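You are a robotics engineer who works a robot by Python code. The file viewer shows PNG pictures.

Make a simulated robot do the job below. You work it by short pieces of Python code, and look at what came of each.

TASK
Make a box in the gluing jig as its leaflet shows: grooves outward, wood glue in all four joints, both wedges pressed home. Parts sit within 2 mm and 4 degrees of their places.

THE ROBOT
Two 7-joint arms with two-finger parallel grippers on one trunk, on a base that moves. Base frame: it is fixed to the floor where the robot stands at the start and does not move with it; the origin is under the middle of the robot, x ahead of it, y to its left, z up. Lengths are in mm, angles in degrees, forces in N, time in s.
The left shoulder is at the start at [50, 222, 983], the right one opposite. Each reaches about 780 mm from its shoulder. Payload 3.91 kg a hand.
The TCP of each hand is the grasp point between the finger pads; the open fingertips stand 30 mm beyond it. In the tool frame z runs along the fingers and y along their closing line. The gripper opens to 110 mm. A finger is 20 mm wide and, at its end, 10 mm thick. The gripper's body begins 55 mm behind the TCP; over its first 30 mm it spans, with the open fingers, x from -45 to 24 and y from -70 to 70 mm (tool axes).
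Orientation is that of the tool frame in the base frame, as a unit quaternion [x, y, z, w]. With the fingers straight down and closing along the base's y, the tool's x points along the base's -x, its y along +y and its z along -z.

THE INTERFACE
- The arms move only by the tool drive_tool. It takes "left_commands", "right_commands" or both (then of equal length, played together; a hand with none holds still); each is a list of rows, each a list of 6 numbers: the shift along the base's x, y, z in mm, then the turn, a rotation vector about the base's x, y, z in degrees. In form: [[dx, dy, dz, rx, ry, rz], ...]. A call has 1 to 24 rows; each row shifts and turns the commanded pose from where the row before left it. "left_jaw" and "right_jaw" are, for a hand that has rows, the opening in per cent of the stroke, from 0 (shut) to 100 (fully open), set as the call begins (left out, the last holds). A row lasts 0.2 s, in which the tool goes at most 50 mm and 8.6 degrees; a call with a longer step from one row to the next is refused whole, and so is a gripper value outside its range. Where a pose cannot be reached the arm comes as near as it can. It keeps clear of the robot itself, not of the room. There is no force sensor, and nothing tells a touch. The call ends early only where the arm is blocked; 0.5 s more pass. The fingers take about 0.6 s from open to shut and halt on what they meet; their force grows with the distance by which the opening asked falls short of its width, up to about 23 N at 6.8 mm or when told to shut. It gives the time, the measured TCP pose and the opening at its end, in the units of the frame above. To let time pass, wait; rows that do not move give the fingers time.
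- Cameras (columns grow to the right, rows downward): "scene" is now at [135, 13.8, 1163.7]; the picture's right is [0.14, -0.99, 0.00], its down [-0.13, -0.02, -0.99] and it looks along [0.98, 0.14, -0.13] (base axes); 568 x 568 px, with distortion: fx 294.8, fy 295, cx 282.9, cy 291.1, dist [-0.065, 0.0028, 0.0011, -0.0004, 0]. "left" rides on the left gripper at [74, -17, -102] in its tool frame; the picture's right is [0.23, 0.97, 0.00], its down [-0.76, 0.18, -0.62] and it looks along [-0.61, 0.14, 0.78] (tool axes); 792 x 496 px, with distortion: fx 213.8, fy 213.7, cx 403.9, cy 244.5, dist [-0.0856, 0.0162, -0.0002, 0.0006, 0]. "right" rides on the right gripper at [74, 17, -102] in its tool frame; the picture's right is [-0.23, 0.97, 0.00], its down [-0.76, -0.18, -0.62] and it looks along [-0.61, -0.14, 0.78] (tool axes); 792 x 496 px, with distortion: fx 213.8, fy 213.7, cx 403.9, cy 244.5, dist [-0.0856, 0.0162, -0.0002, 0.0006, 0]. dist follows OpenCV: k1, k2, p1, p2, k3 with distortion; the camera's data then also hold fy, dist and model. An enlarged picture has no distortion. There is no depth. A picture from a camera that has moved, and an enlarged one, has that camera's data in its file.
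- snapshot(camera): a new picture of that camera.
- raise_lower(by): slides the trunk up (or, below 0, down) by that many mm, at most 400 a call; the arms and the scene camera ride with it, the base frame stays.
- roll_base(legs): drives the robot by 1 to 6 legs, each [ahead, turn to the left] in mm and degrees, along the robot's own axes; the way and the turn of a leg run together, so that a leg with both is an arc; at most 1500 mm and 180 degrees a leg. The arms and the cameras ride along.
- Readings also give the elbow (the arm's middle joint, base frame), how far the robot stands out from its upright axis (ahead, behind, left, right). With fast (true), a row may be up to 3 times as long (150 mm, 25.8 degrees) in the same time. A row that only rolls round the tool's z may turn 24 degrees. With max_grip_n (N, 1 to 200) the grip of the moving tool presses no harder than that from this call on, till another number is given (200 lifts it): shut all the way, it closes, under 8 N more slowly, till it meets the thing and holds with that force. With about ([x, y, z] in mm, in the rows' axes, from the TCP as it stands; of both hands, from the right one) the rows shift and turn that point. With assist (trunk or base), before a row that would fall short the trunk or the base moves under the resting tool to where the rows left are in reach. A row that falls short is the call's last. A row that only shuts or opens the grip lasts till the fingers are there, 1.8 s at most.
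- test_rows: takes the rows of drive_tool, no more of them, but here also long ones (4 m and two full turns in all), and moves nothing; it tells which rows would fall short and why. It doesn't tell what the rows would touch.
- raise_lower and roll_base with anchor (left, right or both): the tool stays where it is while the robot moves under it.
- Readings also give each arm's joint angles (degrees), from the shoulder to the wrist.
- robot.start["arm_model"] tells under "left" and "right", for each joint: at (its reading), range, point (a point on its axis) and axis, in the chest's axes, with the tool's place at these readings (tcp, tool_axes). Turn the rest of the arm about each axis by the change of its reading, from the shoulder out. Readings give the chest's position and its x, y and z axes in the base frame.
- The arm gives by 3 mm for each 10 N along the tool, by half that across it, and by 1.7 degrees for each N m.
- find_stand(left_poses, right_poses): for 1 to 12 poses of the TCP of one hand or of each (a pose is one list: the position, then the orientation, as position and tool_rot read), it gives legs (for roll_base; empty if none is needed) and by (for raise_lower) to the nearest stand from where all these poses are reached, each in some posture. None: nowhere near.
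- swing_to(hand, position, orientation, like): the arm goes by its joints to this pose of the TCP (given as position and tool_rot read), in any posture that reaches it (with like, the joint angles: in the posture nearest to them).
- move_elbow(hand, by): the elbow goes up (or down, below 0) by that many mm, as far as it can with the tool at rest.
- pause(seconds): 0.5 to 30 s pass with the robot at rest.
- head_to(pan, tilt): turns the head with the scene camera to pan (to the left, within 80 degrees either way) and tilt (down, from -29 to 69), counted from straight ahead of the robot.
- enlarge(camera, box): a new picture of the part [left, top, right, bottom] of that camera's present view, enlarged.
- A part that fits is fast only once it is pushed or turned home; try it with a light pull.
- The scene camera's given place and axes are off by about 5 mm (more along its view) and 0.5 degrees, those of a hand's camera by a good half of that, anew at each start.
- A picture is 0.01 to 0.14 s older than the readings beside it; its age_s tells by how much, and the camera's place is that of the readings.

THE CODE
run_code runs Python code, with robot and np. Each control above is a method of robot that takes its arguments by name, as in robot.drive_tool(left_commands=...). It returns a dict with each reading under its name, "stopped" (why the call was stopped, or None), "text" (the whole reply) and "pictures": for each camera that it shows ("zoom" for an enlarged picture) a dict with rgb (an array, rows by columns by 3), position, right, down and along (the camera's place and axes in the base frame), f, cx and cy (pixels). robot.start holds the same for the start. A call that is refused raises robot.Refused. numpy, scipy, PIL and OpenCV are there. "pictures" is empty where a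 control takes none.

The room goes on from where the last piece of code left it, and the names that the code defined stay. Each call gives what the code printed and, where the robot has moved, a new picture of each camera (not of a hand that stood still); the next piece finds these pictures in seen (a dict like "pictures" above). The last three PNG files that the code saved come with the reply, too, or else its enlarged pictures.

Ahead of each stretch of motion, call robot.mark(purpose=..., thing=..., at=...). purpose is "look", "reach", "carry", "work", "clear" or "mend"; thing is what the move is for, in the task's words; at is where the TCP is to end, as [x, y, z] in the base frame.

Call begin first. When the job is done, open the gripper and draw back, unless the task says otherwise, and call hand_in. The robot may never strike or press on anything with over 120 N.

Request:
begin()

```text
The code runs in /workdir/runs/start0.
t: 0.0
left_position: [347.5, 203.8, 1172.7]
left_tool_rot: [-0.001, 1.0, -0.001, 0.0]
left_gripper_width: 110.0
left_joint angles: [159.5, 31.9, -119.6, 77.3, 142.6, -115.2, 41.9]
left_elbow: [152.1, 367.4, 1223.4]
right_position: [451.8, -111.4, 1148.6]
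right_tool_rot: [0.0, 1.0, 0.001, 0.0]
right_gripper_width: 109.9
right_joint angles: [139.6, 11.5, -109.4, 49.9, -47.0, 115.2, -140.2]
right_elbow: [248.2, -265.5, 1202.4]
trunk travel left (down, up): [-225.0, 257.0]
robot x, y, heading: [1.9, -2.2, -0.2]
stands out: [500.0, 293.0, 439.0, 335.0]
chest position: [0.2, 0.5, 982.3]
chest axes: [[1.0, 0.0, 0.0], [0.0, 1.0, 0.0], [0.0, 0.0, 1.0]]
head pan, tilt: [8.3, 7.7]
at 0 s; pictures: scene, right, left
```

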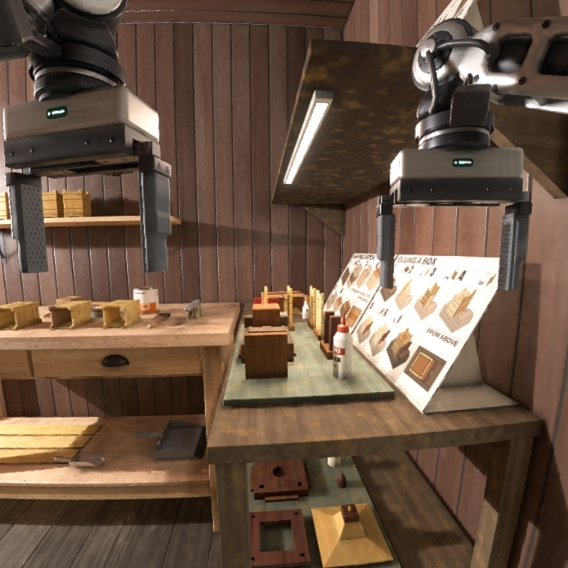

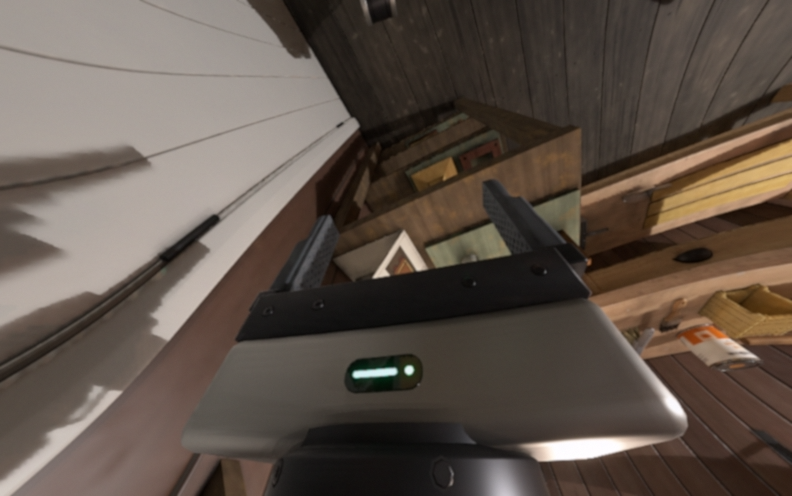

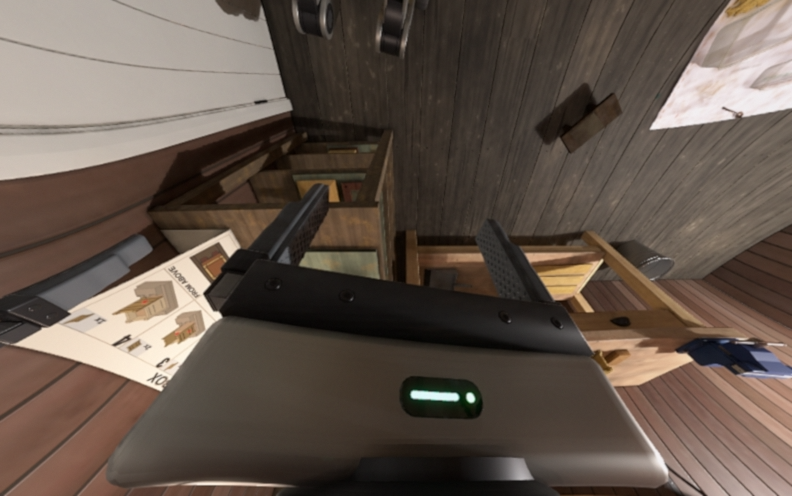

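```python
print(robot.start.keys())
print(robot.start['text'])
print(robot.start['arm_model'])
from PIL import Image
r=robot.enlarge(camera='scene',box=[310,230,510,430])
r=robot.enlarge(camera='scene',box=[210,270,370,430])
print(r['text'])
print({k:v for k,v in r['pictures']['zoom'].items() if k!='rgb'}, r['pictures']['zoom']['rgb'].shape)
```

```text
dict_keys(['stopped', 'text', 't', 'left_position', 'left_tool_rot', 'left_gripper_width', 'left_joint angles', 'left_elbow', 'right_position', 'right_tool_rot', 'right_gripper_width', 'right_joint angles', 'right_elbow', 'trunk travel left (down, up)', 'robot x, y, heading', 'stands out', 'chest position', 'chest axes', 'head pan, tilt', 'pictures', 'arm_model'])
t: 0.0
left_position: [347.5, 203.8, 1172.7]
left_tool_rot: [-0.001, 1.0, -0.001, 0.0]
left_gripper_width: 110.0
left_joint angles: [159.5, 31.9, -119.6, 77.3, 142.6, -115.2, 41.9]
left_elbow: [152.1, 367.4, 1223.4]
right_position: [451.8, -111.4, 1148.6]
right_tool_rot: [0.0, 1.0, 0.001, 0.0]
right_gripper_width: 109.9
right_joint angles: [139.6, 11.5, -109.4, 49.9, -47.0, 115.2, -140.2]
right_elbow: [248.2, -265.5, 1202.4]
trunk travel left (down, up): [-225.0, 257.0]
robot x, y, heading: [1.9, -2.2, -0.2]
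stands out: [500.0, 293.0, 439.0, 335.0]
chest position: [0.2, 0.5, 982.3]
chest axes: [[1.0, 0.0, 0.0], [0.0, 1.0, 0.0], [0.0, 0.0, 1.0]]
head pan, tilt: [8.3, 7.7]
{'left': {'at': [159.48, 31.87, -119.62, 77.25, 142.65, -115.17, 41.95], 'range': [[-66.0, 170.0], [-23.0, 147.0], [-147.0, 147.0], [2.0, 144.0], [-164.0, 164.0], [-115.0, 115.0], [-172.0, 172.0]], 'point': [[50.0, 157.8, 0.0], [50.0, 222.2, 0.0], [76.6, 269.4, 71.0], [151.1, 364.6, 241.8], [216.2, 322.6, 295.5], [348.2, 204.4, 378.9], [348.3, 204.3, 323.9]], 'axis': [[0.0, -1.0, 0.0], [-0.9366, 0.0, 0.3505], [-0.2976, -0.528, -0.7954], [0.7227, 0.4198, -0.5491], [-0.6741, 0.6035, -0.4258], [-0.6671, -0.745, 0.0002], [-0.0003, 0.0006, 1.0]], 'slides': [False, False, False, False, False, False, False], 'tcp': [348.3, 204.2, 188.9], 'tool_axes': [[-1.0, -0.0018, -0.0003], [-0.0018, 1.0, -0.0006], [0.0003, -0.0006, -1.0]]}, 'right': {'at': [139.56, 11.51, -109.38, 49.88, -47.03, 115.16, -140.22], 'range': [[-66.0, 170.0], [-23.0, 147.0], [-147.0, 147.0], [2.0, 144.0], [-164.0, 164.0], [-115.0, 115.0], [-172.0, 172.0]], 'point': [[50.0, -157.8, 0.0], [50.0, -222.2, 0.0], [106.8, -240.1, 66.6], [246.7, -263.1, 220.5], [315.7, -224.8, 272.0], [452.0, -111.6, 355.4], [452.0, -111.6, 300.4]], 'axis': [[0.0, -1.0, 0.0], [0.761, 0.0, -0.6487], [0.6356, -0.1996, 0.7457], [-0.675, 0.3251, 0.6623], [0.6961, 0.5782, 0.4255], [-0.6391, 0.7691, 0.0003], [0.0001, 0.0005, -1.0]], 'slides': [False, False, False, False, False, False, False], 'tcp': [452.1, -111.5, 165.4], 'tool_axes': [[-1.0, 0.0009, -0.0001], [0.0009, 1.0, 0.0005], [0.0001, 0.0005, -1.0]]}}
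3.48 times; it has an f, cx and cy of its own
{'position': array([ 135. ,   13.8, 1163.7]), 'right': array([ 0.1443, -0.9895,  0.    ]), 'down': array([-0.1324, -0.0193, -0.991 ]), 'along': array([ 0.9806,  0.143 , -0.1338]), 'f': 1026.5, 'cx': 258.3, 'cy': 74.6, 'age_s': 0.044} (568, 568, 3)
at 0 s; pictures: 002_zoom.png, 003_zoom.png
```

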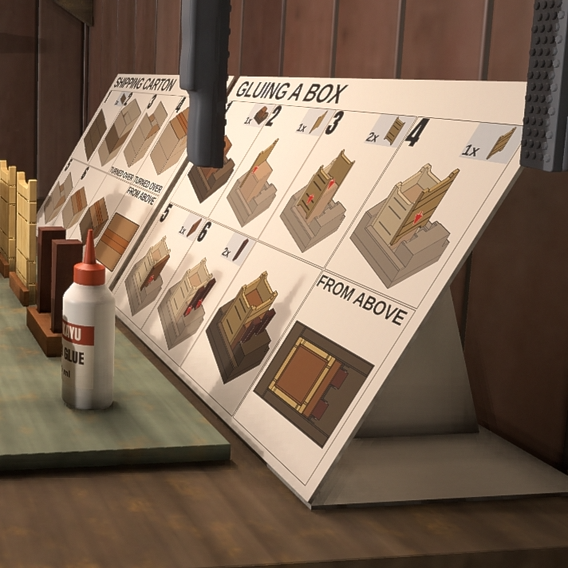

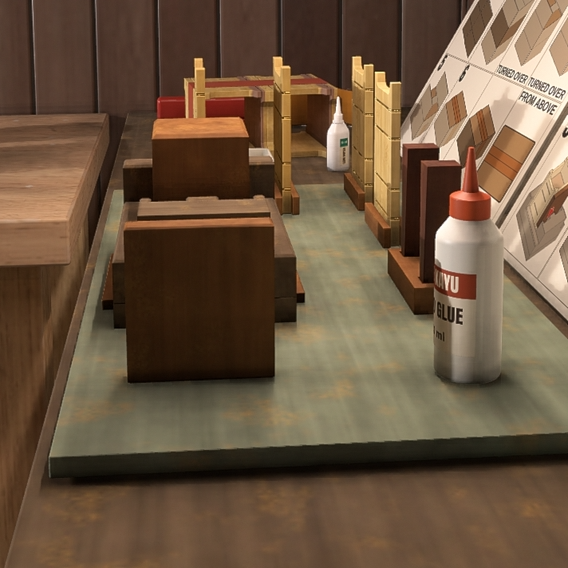

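```python
import cv2, numpy as np
from PIL import Image
from scipy.spatial.transform import Rotation as R
np.set_printoptions(precision=1,suppress=True,linewidth=150)
def ray(p,u,v):
    if 'dist' in p and p['dist'] is not None:
        K=np.array([[p['f'],0,p['cx']],[0,p.get('fy',p['f']),p['cy']],[0,0,1.]])
        x,y=cv2.undistortPointsIter(np.array([[[u,v]]],float),K,np.array(p['dist'],float),None,None,(3,100,1e-9))[0,0]
    else:
        x=(u-p['cx'])/p['f']; y=(v-p['cy'])/p['f']
    d=np.array(p['along'])+x*np.array(p['right'])+y*np.array(p['down'])
    return np.array(p['position'],float),d/np.linalg.norm(d)
def onz(p,u,v,z):
    o,d=ray(p,u,v); return o+d*(z-o[2])/d[2]
def onplane(p,u,v,n,pt):
    o,d=ray(p,u,v); n=np.array(n,float); return o+d*((np.array(pt)-o)@n)/(d@n)
def proj(p,X):
    X=np.atleast_2d(np.array(X,float))-np.array(p['position'])
    c=np.stack([X@np.array(p['right']),X@np.array(p['down']),X@np.array(p['along'])],1)
    x=c[:,0]/c[:,2]; y=c[:,1]/c[:,2]
    if 'dist' in p and p['dist'] is not None:
        k1,k2,p1,p2,k3=p['dist']; r2=x*x+y*y; k=1+k1*r2+k2*r2**2+k3*r2**3
        x,y=x*k+2*p1*x*y+p2*(r2+2*x*x), y*k+p1*(r2+2*y*y)+2*p2*x*y
    return np.stack([x*p['f']+p['cx'],y*p.get('fy',p['f'])+p['cy']],1)
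def tri(*obs):
    A=np.zeros((3,3));b=np.zeros(3);rs=[]
    for p,u,v in obs:
        o,d=ray(p,u,v);M=np.eye(3)-np.outer(d,d);A+=M;b+=M@o;rs.append((o,M))
    X=np.linalg.solve(A,b); return X,[round(float(np.linalg.norm(M@(X-o))),1) for o,M in rs]
def zoom(cam,box,name=None):
    p=robot.enlarge(camera=cam,box=[int(b) for b in box])['pictures']['zoom']
    if name: Image.fromarray(p['rgb']).save(name)
    return p
S0=robot.start['pictures']['scene']
print({k:v for k,v in S0.items() if k!='rgb'})
z1=zoom('scene',[385,250,480,345]); z2=zoom('scene',[350,310,445,405]); z3=zoom('scene',[350,250,445,345])
for u,v in [(223,591-1),(0,510),(220,533)]:
    print(onz(S0,u,v,0))
```

```text
{'position': array([ 135. ,   13.8, 1163.7]), 'right': array([ 0.1, -1. ,  0. ]), 'down': array([-0.1, -0. , -1. ]), 'along': array([ 1. ,  0.1, -0.1]), 'f': 294.8, 'cx': 282.9, 'cy': 291.1, 'fy': 295.0, 'dist': array([-0.1,  0. ,  0. , -0. ,  0. ]), 'model': 'radial', 'age_s': 0.044}
[904.5 337.6   0. ]
[1006.7 1463.3    0. ]
[1119.8  424.2    0. ]
at 0 s; pictures: 004_zoom.png, 005_zoom.png, 006_zoom.png
```

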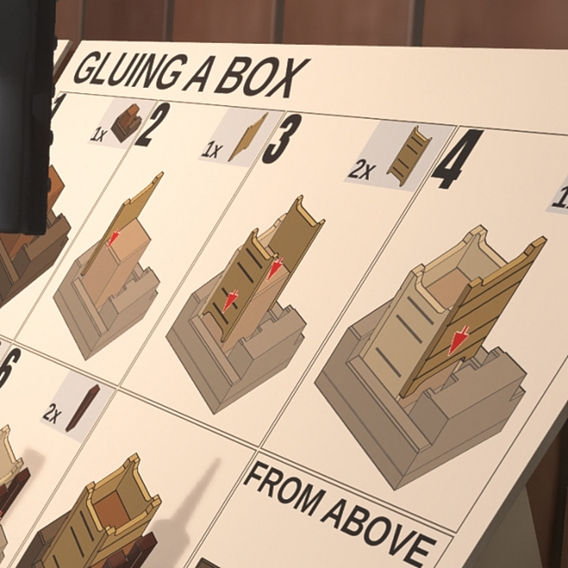

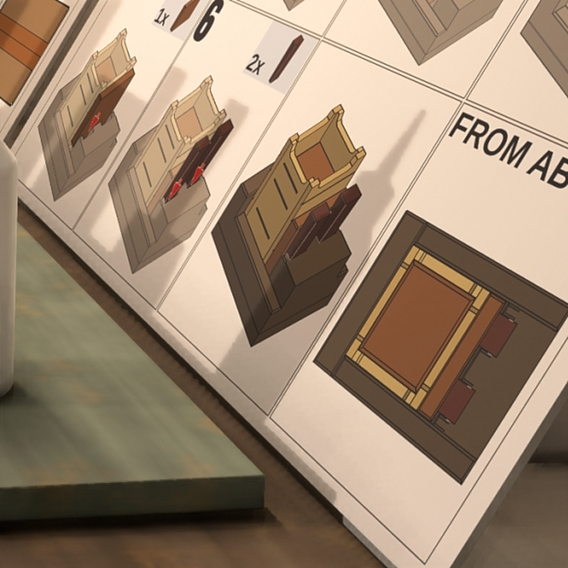

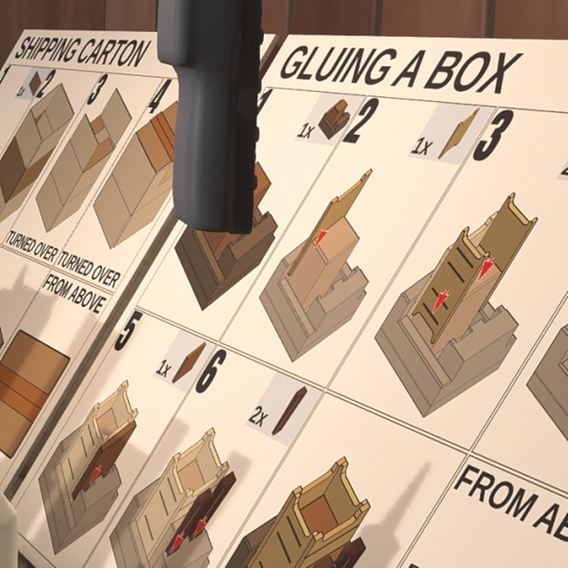

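```python
robot.mark(purpose='look',thing='floor and table',at=[451.8,-111.4,1148.6])
r=robot.head_to(pan=20,tilt=35)
print(r['text'])
```

```text
t: 1.3
left_position: [347.5, 203.9, 1172.7]
left_tool_rot: [-0.001, 1.0, -0.001, 0.0]
left_gripper_width: 110.0
left_joint angles: [159.5, 31.9, -119.6, 77.3, 142.6, -115.2, 41.9]
left_elbow: [152.1, 367.4, 1223.4]
right_position: [451.8, -111.4, 1148.6]
right_tool_rot: [0.0, 1.0, 0.001, 0.0]
right_gripper_width: 109.9
right_joint angles: [139.6, 11.5, -109.4, 49.9, -47.0, 115.2, -140.2]
right_elbow: [248.2, -265.5, 1202.4]
trunk travel left (down, up): [-225.0, 257.0]
robot x, y, heading: [1.9, -2.2, -0.2]
stands out: [500.0, 293.0, 439.0, 335.0]
chest position: [0.2, 0.5, 982.3]
chest axes: [[1.0, 0.0, 0.0], [0.0, 1.0, 0.0], [0.0, 0.0, 1.0]]
head pan, tilt: [20.0, 34.9]
at 1 s; pictures: scene
```

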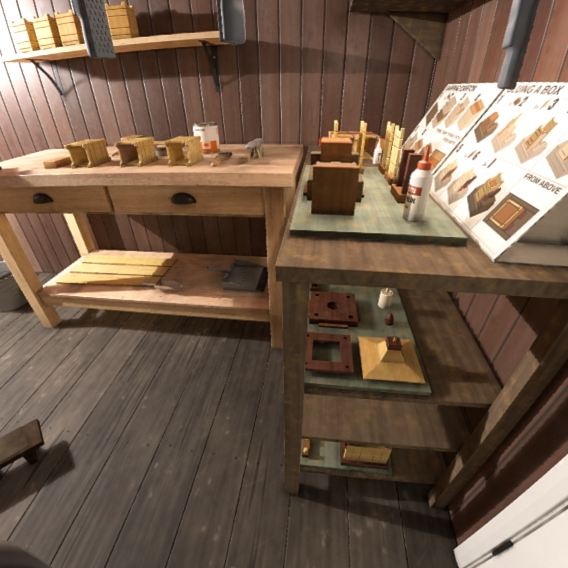

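```python
S1=seen['scene']
print({k:np.round(v,3).tolist() if k!='model' else v for k,v in S1.items() if k!='rgb'})
for n,(u,v) in dict(legFL=(287,494),legFL2=(299,494),legR=(436,507),bench=(272,347),benchL=(52,328),stool=(35,464),wall=(460,560)).items():
    print(n,onz(S1,u,v,0))
o=onz(S1,287,494,0)
for n,(u,v) in dict(tablecorner=(276,267),mat=(289,231),matR=(466,239)).items():
    print(n,onplane(S1,u,v,[1,0,0],o-[25,0,0]))
zoom('scene',[280,110,450,280]); zoom('scene',[0,330,238,568]);zoom('scene',[290,120,385,215])
```

```text
{'position': [125.5, 31.0, 1118.4], 'right': [0.341, -0.94, 0.0], 'down': [-0.538, -0.196, -0.82], 'along': [0.77, 0.28, -0.573], 'f': 294.8, 'cx': 282.9, 'cy': 291.1, 'fy': 295.0, 'dist': [-0.065, 0.003, 0.001, -0.0, 0.0], 'model': 'radial', 'age_s': 0.028}
legFL [507.4 154.7   0. ]
legFL2 [521.1 116.4   0. ]
legR [ 627.8 -328.8    0. ]
bench [1132.4  457.3    0. ]
benchL [ 819.7 1715.6    0. ]
stool [ 250.1 1066.2    0. ]
wall [ 495.8 -397.9    0. ]
tablecorner [482.4 171.7 894.6]
mat [482.4 151.7 955.5]
matR [482.4 -62.8 979.5]
at 1 s; pictures: 009_zoom.png, 010_zoom.png, 011_zoom.png
```

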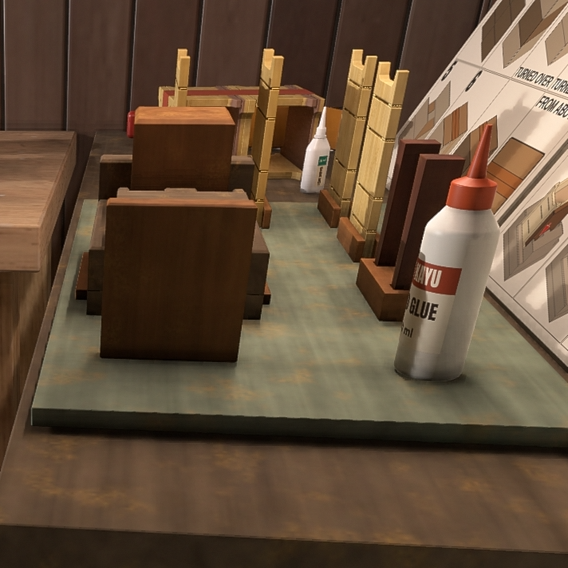

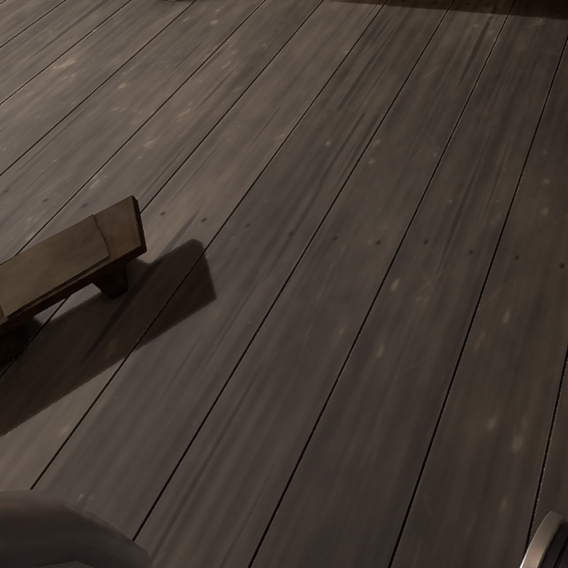

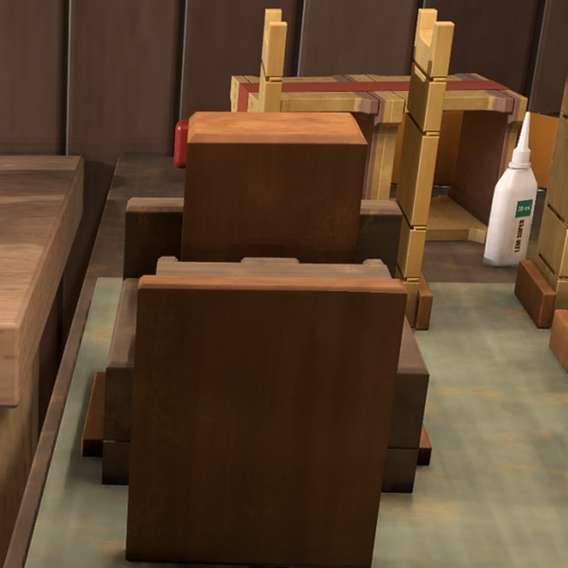

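```python
np.set_printoptions(precision=3,suppress=True,linewidth=150)
R0=robot.start['pictures']['right'];L0=robot.start['pictures']['left']
print(tri((S1,276,267),(R0,581,126),(L0,381,207),(S0,208,448)))
print(tri((S1,289,231),(R0,580,190),(L0,377,252),(S0,224,400)))
th=np.radians(14); A=np.array([np.cos(th),np.sin(th),0]);B=np.array([-np.sin(th),np.cos(th),0])
def ab(X): return np.round([X@A,X@B,X[2]],0)
zm=seen.get('zoom')
z=zoom('scene',[280,110,450,280])
for zt in (880,900):
  print(zt)
  for n,(u,v) in dict(matNF=(33,410),matFF=(84,199),board=(101,357),boardR=(237,362),bottle=(430,372),wedge=(383,320),side1=(357,260),side2=(330,227),side3=(265,228),jig=(87,315)).items():
    print(n,ab(onz(z,u,v,zt)))
for n,(u,v) in dict(wall=(100,262),wall2=(180,268),stool=(35,464),bench=(272,347)).items(): print(n,ab(onz(S1,u,v,0)))
print(tri((S1,347,11),(S0,273,203)))
print(robot.start['text'])
```

```text
(array([496.377, 180.257, 880.504]), [5.0, 7.2, 10.1, 5.1])
(array([605.783, 193.579, 896.329]), [2.6, 5.4, 7.0, 5.5])
880
matNF [683.  43. 880.]
matFF [1305.   35.  880.]
board [782.   2. 880.]
boardR [782. -94. 880.]
bottle [ 777. -225.  880.]
wedge [ 888. -217.  880.]
side1 [1066. -232.  880.]
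side2 [1195. -229.  880.]
side3 [1183. -160.  880.]
jig [876.  16. 880.]
900
matNF [637.  39. 900.]
matFF [1206.   32.  900.]
board [728.   2. 900.]
boardR [728. -86. 900.]
bottle [ 723. -206.  900.]
wedge [ 824. -199.  900.]
side1 [ 987. -213.  900.]
side2 [1106. -210.  900.]
side3 [1095. -147.  900.]
jig [813.  14. 900.]
wall [1974. 1656.    0.]
wall2 [1944.  968.    0.]
stool [501. 974.   0.]
bench [1209.  170.    0.]
(array([1517.653,  275.372, 1384.861]), [13.6, 13.6])
t: 0.0
left_position: [347.5, 203.8, 1172.7]
left_tool_rot: [-0.001, 1.0, -0.001, 0.0]
left_gripper_width: 110.0
left_joint angles: [159.5, 31.9, -119.6, 77.3, 142.6, -115.2, 41.9]
left_elbow: [152.1, 367.4, 1223.4]
right_position: [451.8, -111.4, 1148.6]
right_tool_rot: [0.0, 1.0, 0.001, 0.0]
right_gripper_width: 109.9
right_joint angles: [139.6, 11.5, -109.4, 49.9, -47.0, 115.2, -140.2]
right_elbow: [248.2, -265.5, 1202.4]
trunk travel left (down, up): [-225.0, 257.0]
robot x, y, heading: [1.9, -2.2, -0.2]
stands out: [500.0, 293.0, 439.0, 335.0]
chest position: [0.2, 0.5, 982.3]
chest axes: [[1.0, 0.0, 0.0], [0.0, 1.0, 0.0], [0.0, 0.0, 1.0]]
head pan, tilt: [8.3, 7.7]
at 1 s; pictures: 012_zoom.png
```

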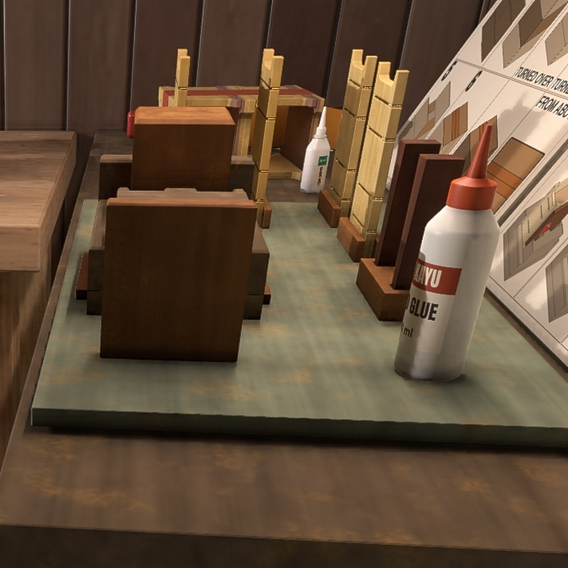

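```python
p=onplane(S1,295,175,A,A*1180); print('bench corner',ab(p))
q=onz(S1,305,145,p[2]); print('bench back',ab(q))
print('table back',ab(onz(z,95,131,882)))
for aw in (1850,1950):
    s=onplane(S0,273,203,A,A*aw); print('shelf far front',ab(s)); 
    print('shelf near front',ab(onz(S0,312,42,s[2])),'shelf far back',ab(onplane(S0,345,207,A,A*aw)))
    print('lamp',ab(onz(S0,288,183,s[2]-30)),ab(onz(S0,322,100,s[2]-30)))
for u,v in [(424,412),(498,275),(394,257),(541,419)]:
    print(ab(onz(S0,u,v,882)))
print(ab(onplane(S0,498,259,A,A*onz(S0,424,412,882)@A)))
for zz in(100,150,200): print('stool',ab(onz(S1,40,420,zz)),ab(onz(S1,45,440,zz)))
print('stool L',ab(onz(L0,565,140,0)),ab(onz(L0,612,95,100)),ab(onz(L0,622,115,100)),ab(onz(L0,572,152,100)),ab(onz(L0,558,132,100)))
print('sheet',ab(onz(L0,650,129,0)),ab(onz(L0,728,0,0)),ab(onz(L0,790,108,0)))
print('wheels',onz(L0,392,55,50),onz(L0,312,38,50),onz(R0,380,22,50))
zoom('left',[240,0,480,150]); zoom('left',[500,0,792,180])
```

```text
bench corner [1180.   68.  871.]
bench back [1856.   61.  871.]
table back [1803.   37.  882.]
shelf far front [1850. -134. 1437.]
shelf near front [ 533.  -97. 1437.] shelf far back [1850. -556. 1423.]
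lamp [1215. -146. 1407.] [ 623. -131. 1407.]
shelf far front [1950. -141. 1453.]
shelf near front [ 557. -102. 1453.] shelf far back [1950. -587. 1438.]
lamp [1286. -154. 1423.] [ 655. -139. 1423.]
[ 585. -317.  882.]
[ 3496. -3144.   882.]
[15371. -7595.   882.]
[ 529. -507.  882.]
[ 724. -564. 1150.]
stool [622. 992. 100.] [552. 913. 100.]
stool [597. 944. 150.] [531. 868. 150.]
stool [573. 895. 200.] [510. 824. 200.]
stool L [ 571. 1035.    0.] [ 341. 1114.  100.] [ 423. 1216.  100.] [ 611. 1030.  100.] [513. 908. 100.]
sheet [ 498. 1523.    0.] [  51. 1458.    0.] [ 432. 2152.    0.]
wheels [185.163 111.314  50.   ] [ 198.072 -241.159   50.   ] [ 147.776 -142.267   50.   ]
at 1 s; pictures: 013_zoom.png, 014_zoom.png
```

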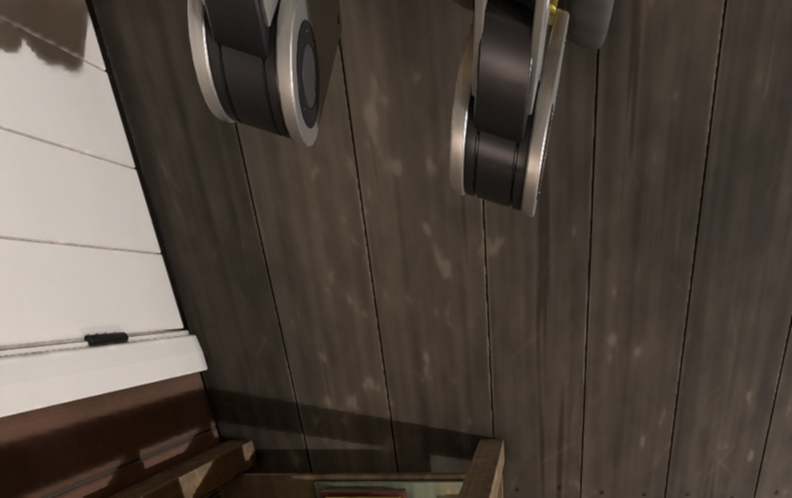

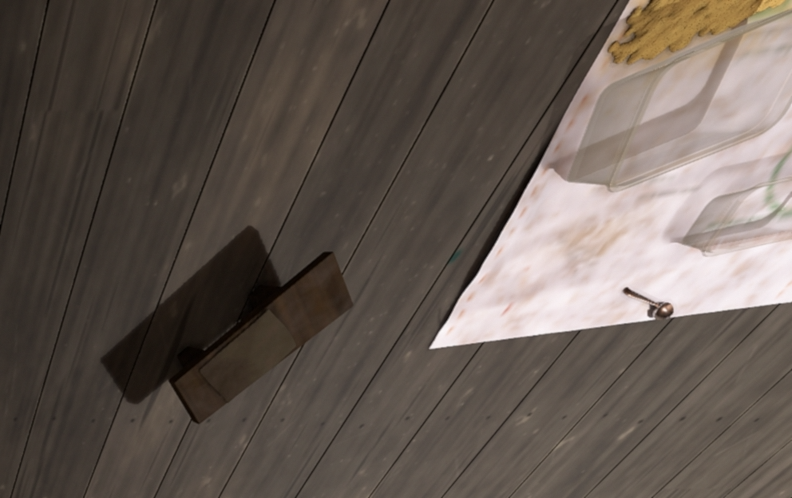

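```python
robot.mark(purpose='look',thing='way to the table front',at=[451.8,-111.4,1148.6])
r=robot.head_to(pan=68,tilt=35)
S2=r['pictures'].get('scene')
```

```text
at 3 s; pictures: scene
```

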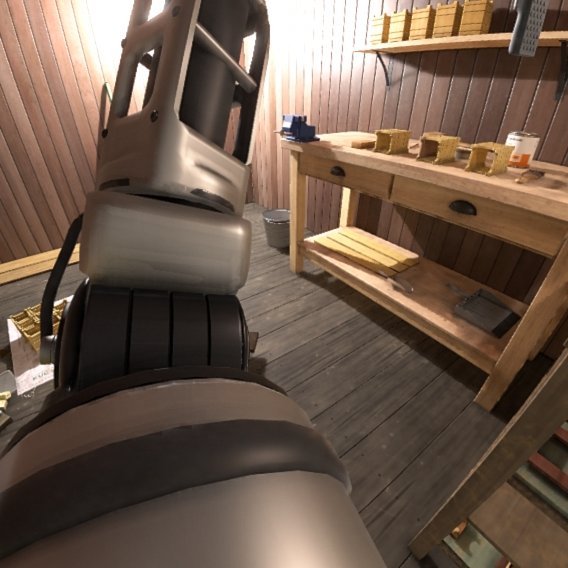

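```python
robot.mark(purpose='reach',thing='gluing jig',at=[720,200,1150])
r=robot.head_to(pan=0,tilt=33)
r=robot.roll_base(legs=[[0,73],[320,0],[430,-58.7],[300,0],[47,-90]])
print(r['text'])
```

```text
t: 17.8
left_position: [1000.6, 404.1, 1171.5]
left_tool_rot: [0.586, 0.81, 0.0, 0.0]
left_gripper_width: 110.0
left_joint angles: [159.3, 32.0, -119.4, 77.3, 142.5, -115.3, 42.0]
left_elbow: [1093.3, 640.6, 1223.4]
right_position: [732.7, 206.5, 1148.4]
right_tool_rot: [0.586, 0.81, 0.001, 0.0]
right_gripper_width: 109.9
right_joint angles: [139.5, 11.7, -109.2, 50.1, -47.2, 115.1, -140.1]
right_elbow: [522.9, 355.9, 1203.3]
trunk travel left (down, up): [-225.0, 257.0]
robot x, y, heading: [698.2, 672.8, -71.7]
stands out: [500.0, 293.0, 439.0, 336.0]
chest position: [698.5, 671.9, 983.3]
chest axes: [[0.3125, -0.9499, -0.0004], [0.9499, 0.3125, 0.0001], [0.0001, -0.0004, 1.0]]
head pan, tilt: [0.0, 32.9]
at 18 s; pictures: scene, right, left
```

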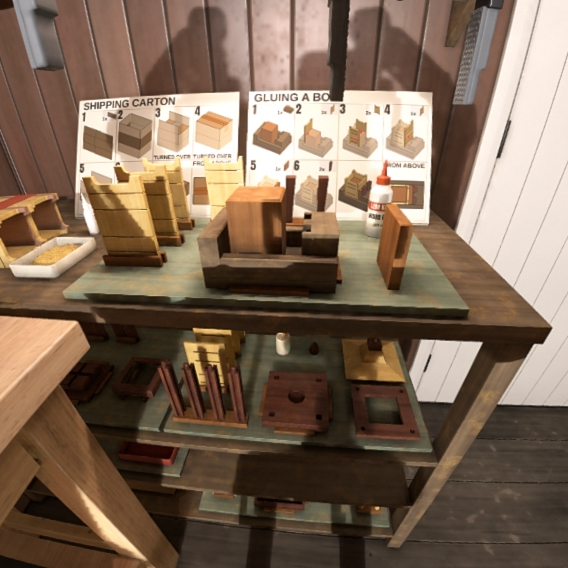

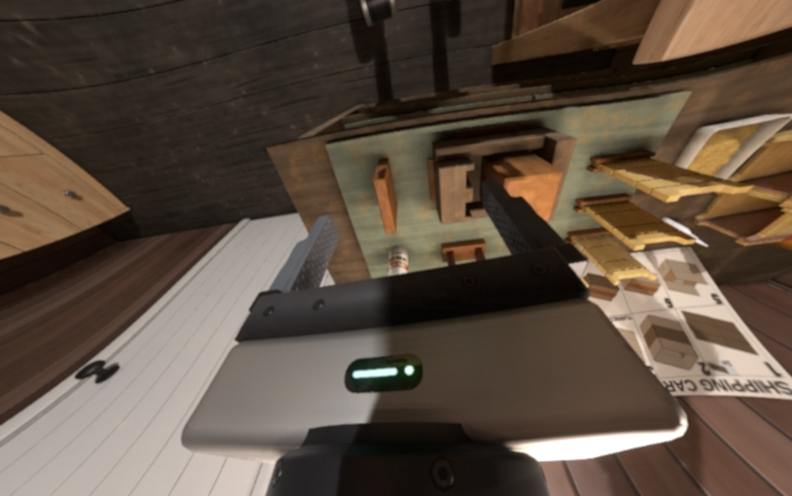

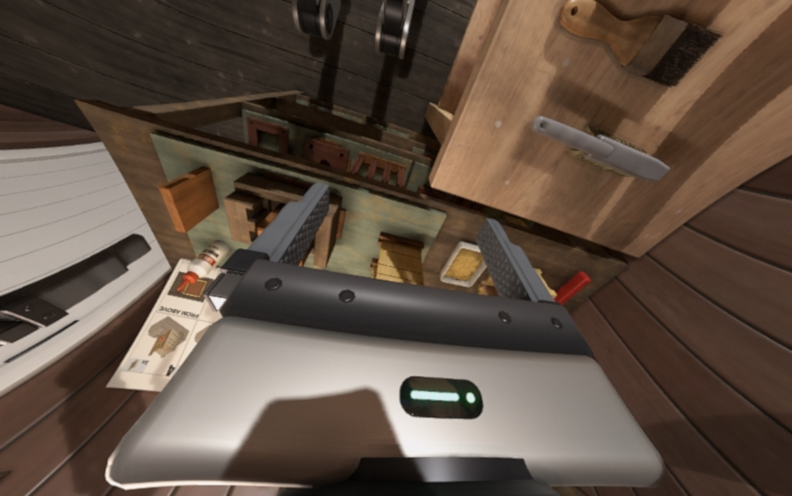

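```python
S3=seen['scene'];R3=seen['right'];L3=seen['left']
za=zoom('scene',[245,85,345,185]);zb=zoom('scene',[335,85,435,185]);zc=zoom('scene',[240,130,440,230])
```

```text
at 18 s; pictures: 020_zoom.png, 021_zoom.png, 022_zoom.png
```

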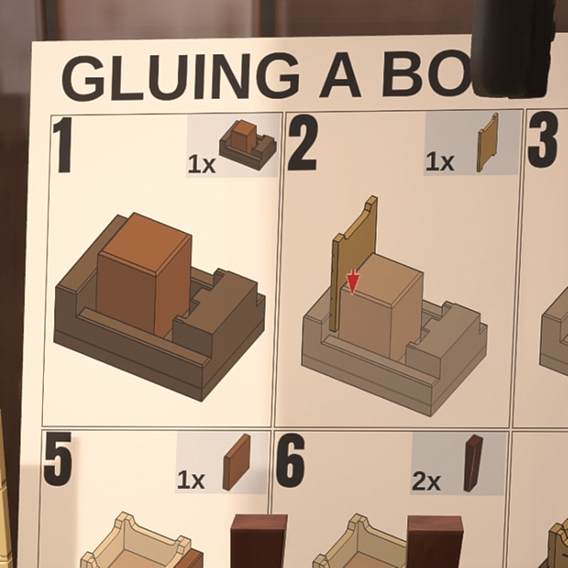

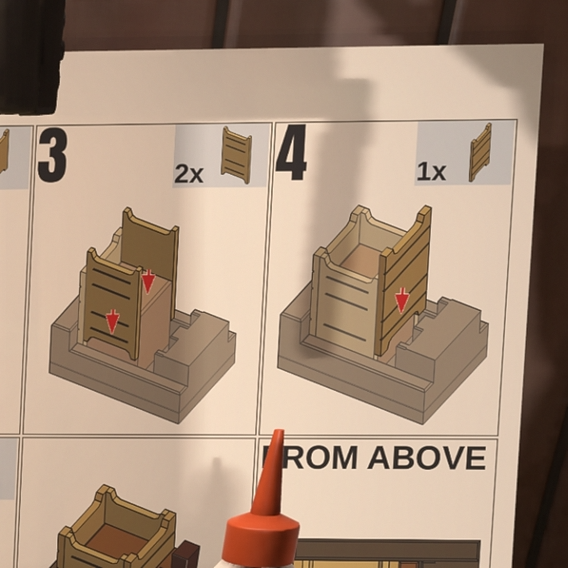

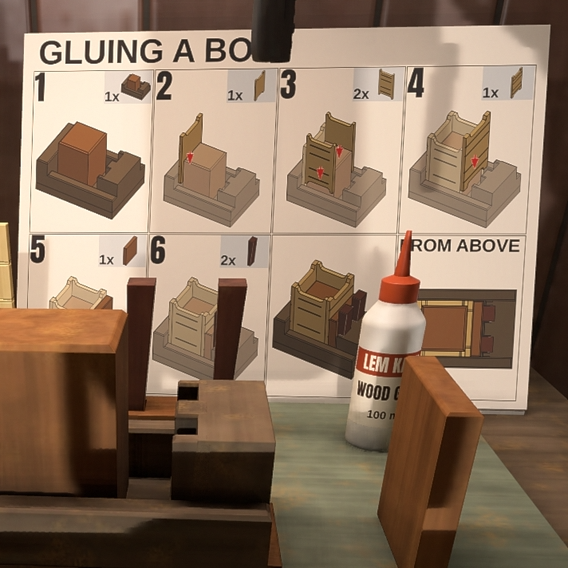

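```python
zd=zoom('scene',[192,155,348,311]);ze=zoom('scene',[75,140,255,320]);zf=zoom('scene',[320,155,460,295])
```

```text
at 18 s; pictures: 023_zoom.png, 024_zoom.png, 025_zoom.png
```

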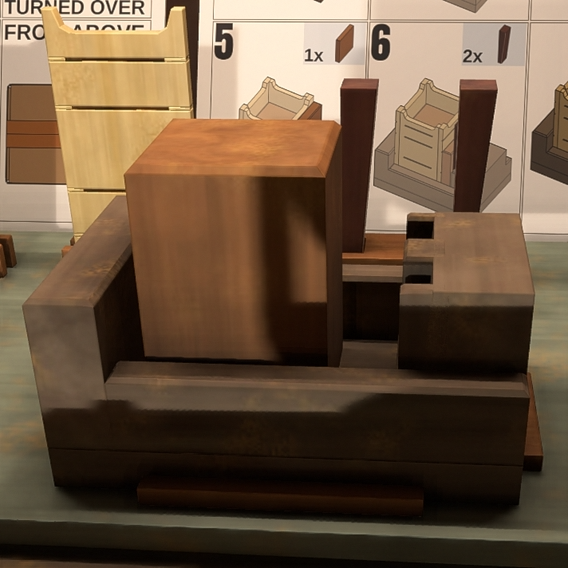

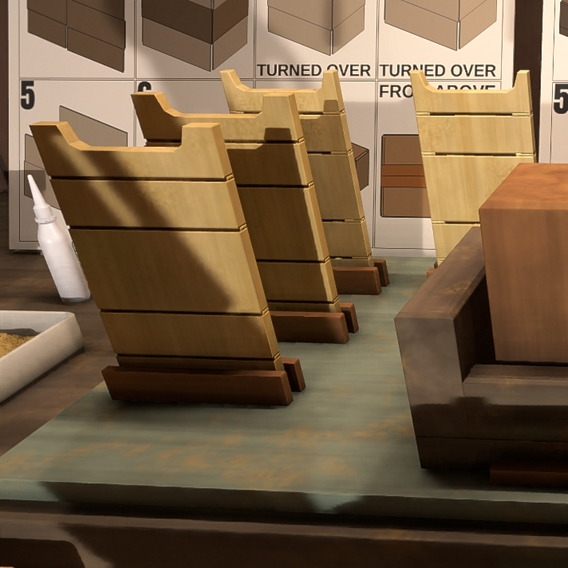

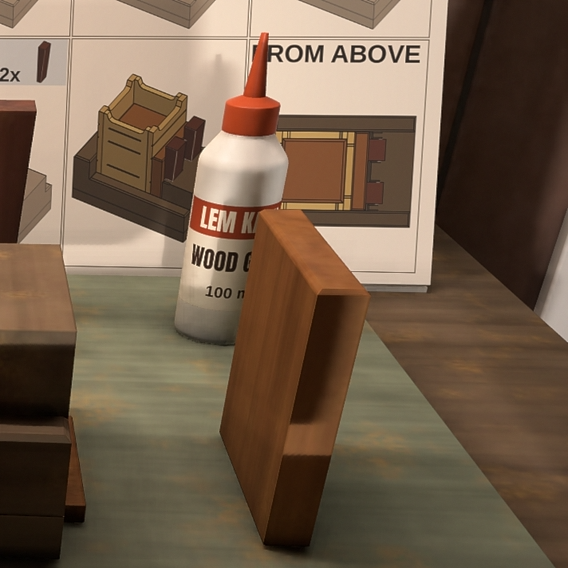

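```python
zg=zoom('right',[410,110,600,230]);zh=zoom('right',[550,130,770,290]);zi=zoom('left',[340,200,500,300])
```

```text
at 18 s; pictures: 026_zoom.png, 027_zoom.png, 028_zoom.png
```

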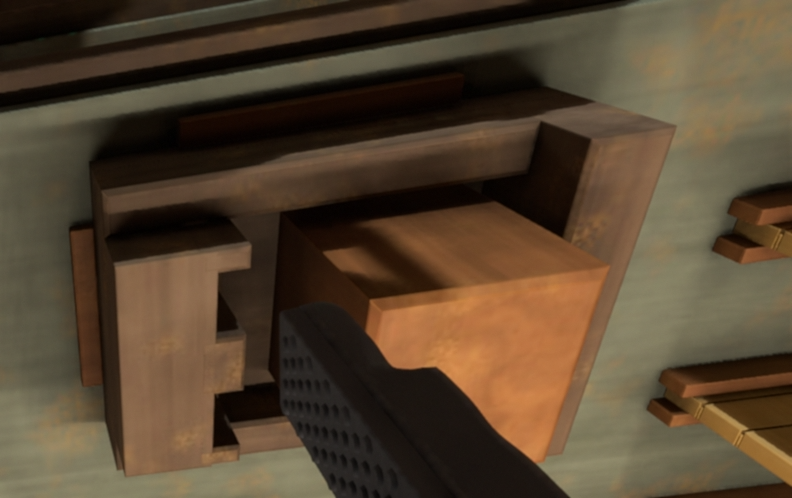

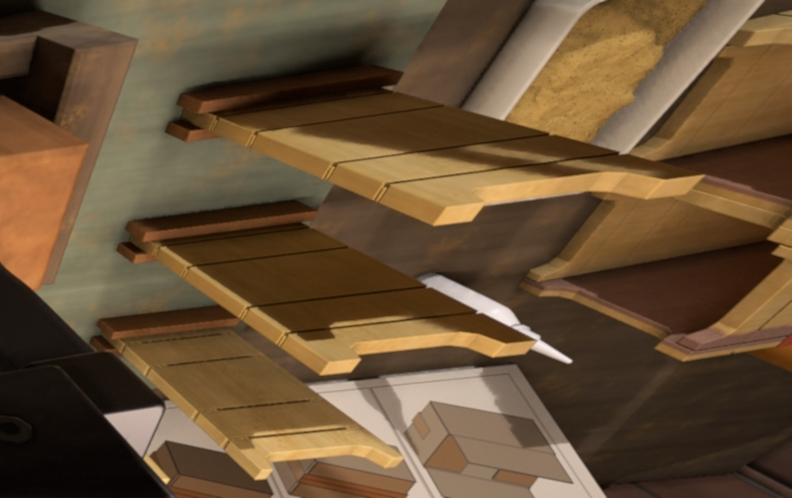

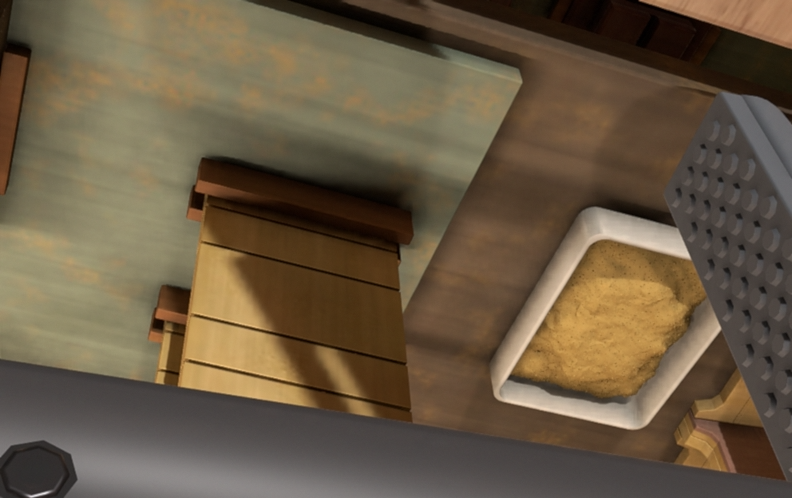

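```python
zj=zoom('scene',[75,150,175,250]);zk=zoom('scene',[135,150,245,260]);zl=zoom('scene',[335,145,430,240])
```

```text
at 18 s; pictures: 029_zoom.png, 030_zoom.png, 031_zoom.png
```

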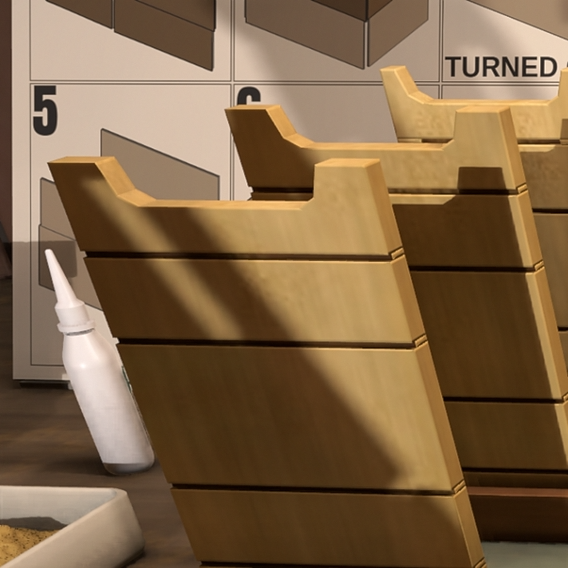

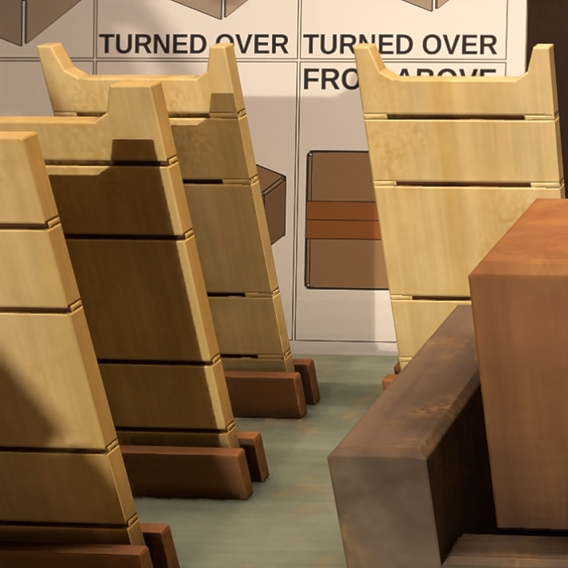

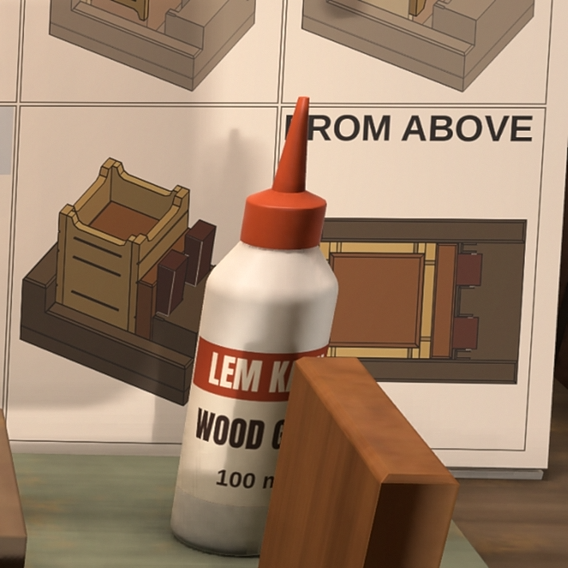

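```python
z1=zoom('scene',[335,100,385,160]);z2=zoom('scene',[380,100,430,160]);z3=zoom('right',[570,170,710,290])
```

```text
at 18 s; pictures: 032_zoom.png, 033_zoom.png, 034_zoom.png
```

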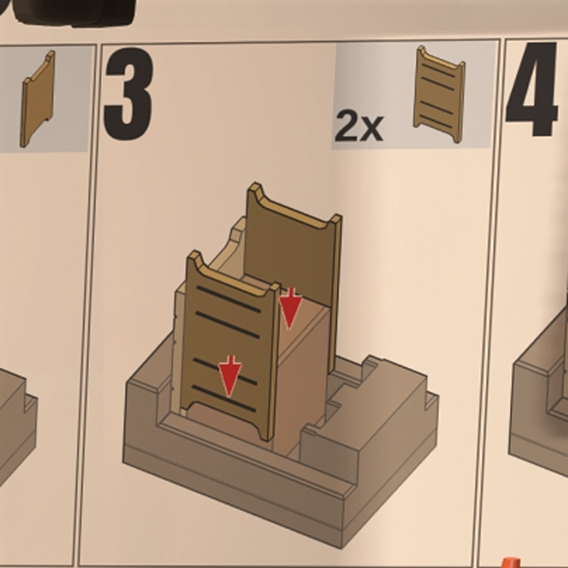

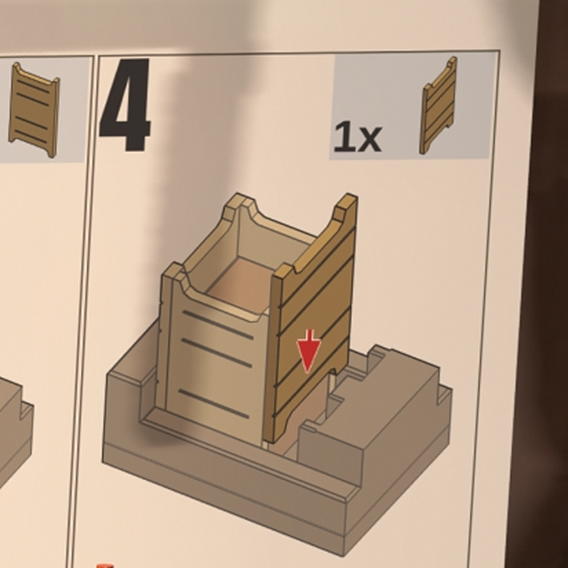

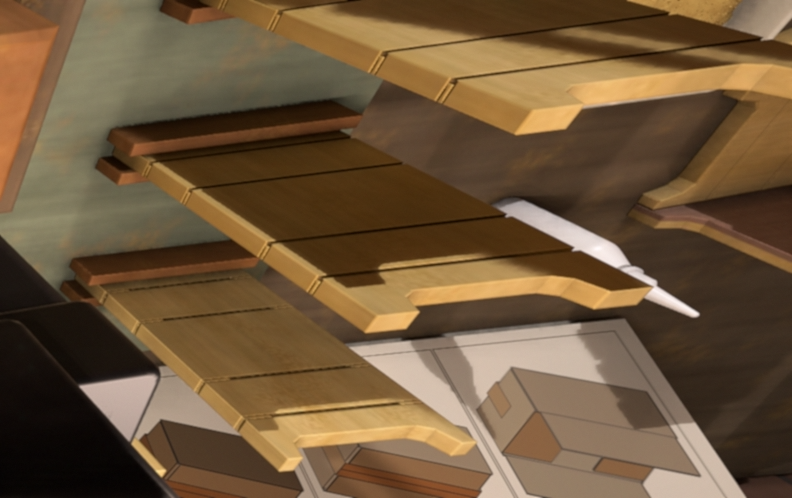

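```python
def abf(X): return np.round([X@A,X@B,X[2]],1)
P=dict(coreFL=[(zd,125,174),(zg,608,267)],coreFR=[(zd,327,178),(zg,370,299)],
wallFL=[(zd,23,305),(zg,676,126)],blockFR=[(zd,534,305),(zg,115,262)],baseFL=[(zd,56,486),(zg,545,88)],baseFR=[(zd,519,505),(zg,90,162)],
blockBR=[(zd,520,213),(zg,125,475)],
W1earR=[(zj,366,166),(zh,434,225)],W1earL=[(zj,48,163),(zh,703,177)],
W2earR=[(zk,150,86),(zh,322,374)],W2earL=[(zj,224,108),(zh,535,342)],
N1earR=[(zk,226,46),(zh,256,479)],N1earL=[(zk,37,45),(zh,403,458)],
holdW1R=[(ze,286,377),(zh,184,111)],holdW1L=[(ze,101,371),(zh,403,72),(zi,412,238)],
matFL=[(S3,64,292),(R3,691,92),(L3,445,212)],matFR=[(S3,469,309),(R3,325,144),(L3,149,132)],tabR=[(S3,552,328),(R3,267,148),(L3,76,100)])
for k,o in P.items():
    X,e=tri(*o); print(k,abf(X),e)
for u in (200,300,400,500): 
    X=onz(L3,u,0,0); print('floor top edge',abf(X))
print(abf(np.array([698.2,672.8,0])), abf(S3['position']),abf(R3['position']),abf(L3['position']))
print(abf(tri((L3,392,55),(R3,380,22))[0]),abf(tri((L3,312,38),(R3,380,22))[0]))
```

```text
coreFL [ 944.4   -9.9 1014.9] [3.7, 3.7]
coreFR [ 874.8   -8.  1016.5] [2.5, 2.5]
wallFL [978.9  15.  975.8] [3.6, 3.6]
blockFR [803.2   1.  977.3] [0.7, 0.7]
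baseFL [979.1  14.  901. ] [2.7, 2.7]
baseFR [803.1  15.9 903.4] [0.1, 0.1]
blockBR [802.2 -80.6 983.6] [0.9, 0.9]
W1earR [1076.9  -55.7 1035.1] [4.8, 4.8]
W1earL [1159.6  -48.3 1036.5] [4.0, 4.0]
W2earR [1074.6 -132.3 1036.3] [4.3, 4.3]
W2earL [1157.3 -125.4 1037.3] [4.1, 4.1]
N1earR [1079.4 -208.3 1037.5] [3.9, 3.9]
N1earL [1146.4 -200.8 1038.2] [3.7, 3.7]
holdW1R [1065.   -45.2  914.1] [5.3, 5.3]
holdW1L [1174.9  -46.8  911.2] [4.5, 6.4, 4.6]
matFL [1190.5   35.2  894. ] [5.3, 3.9, 6.2]
matFR [639.   39.8 898.5] [7.0, 0.4, 6.7]
tabR [530.4  50.8 881.4] [9.5, 2.6, 7.2]
floor top edge [132.4 261.1   0. ]
floor top edge [540.1 383.1   0. ]
floor top edge [944.5 502.7   0. ]
floor top edge [1344.4  634.1    0. ]
[840.2 483.9   0. ] [ 849.3  350.7 1121.5] [ 772.    97.8 1248. ] [1048.4  222.3 1272.9]
[829.8 335.5 -98. ] [728.3 260.5 371.7]
at 18 s; pictures: none, as the robot has not moved
```

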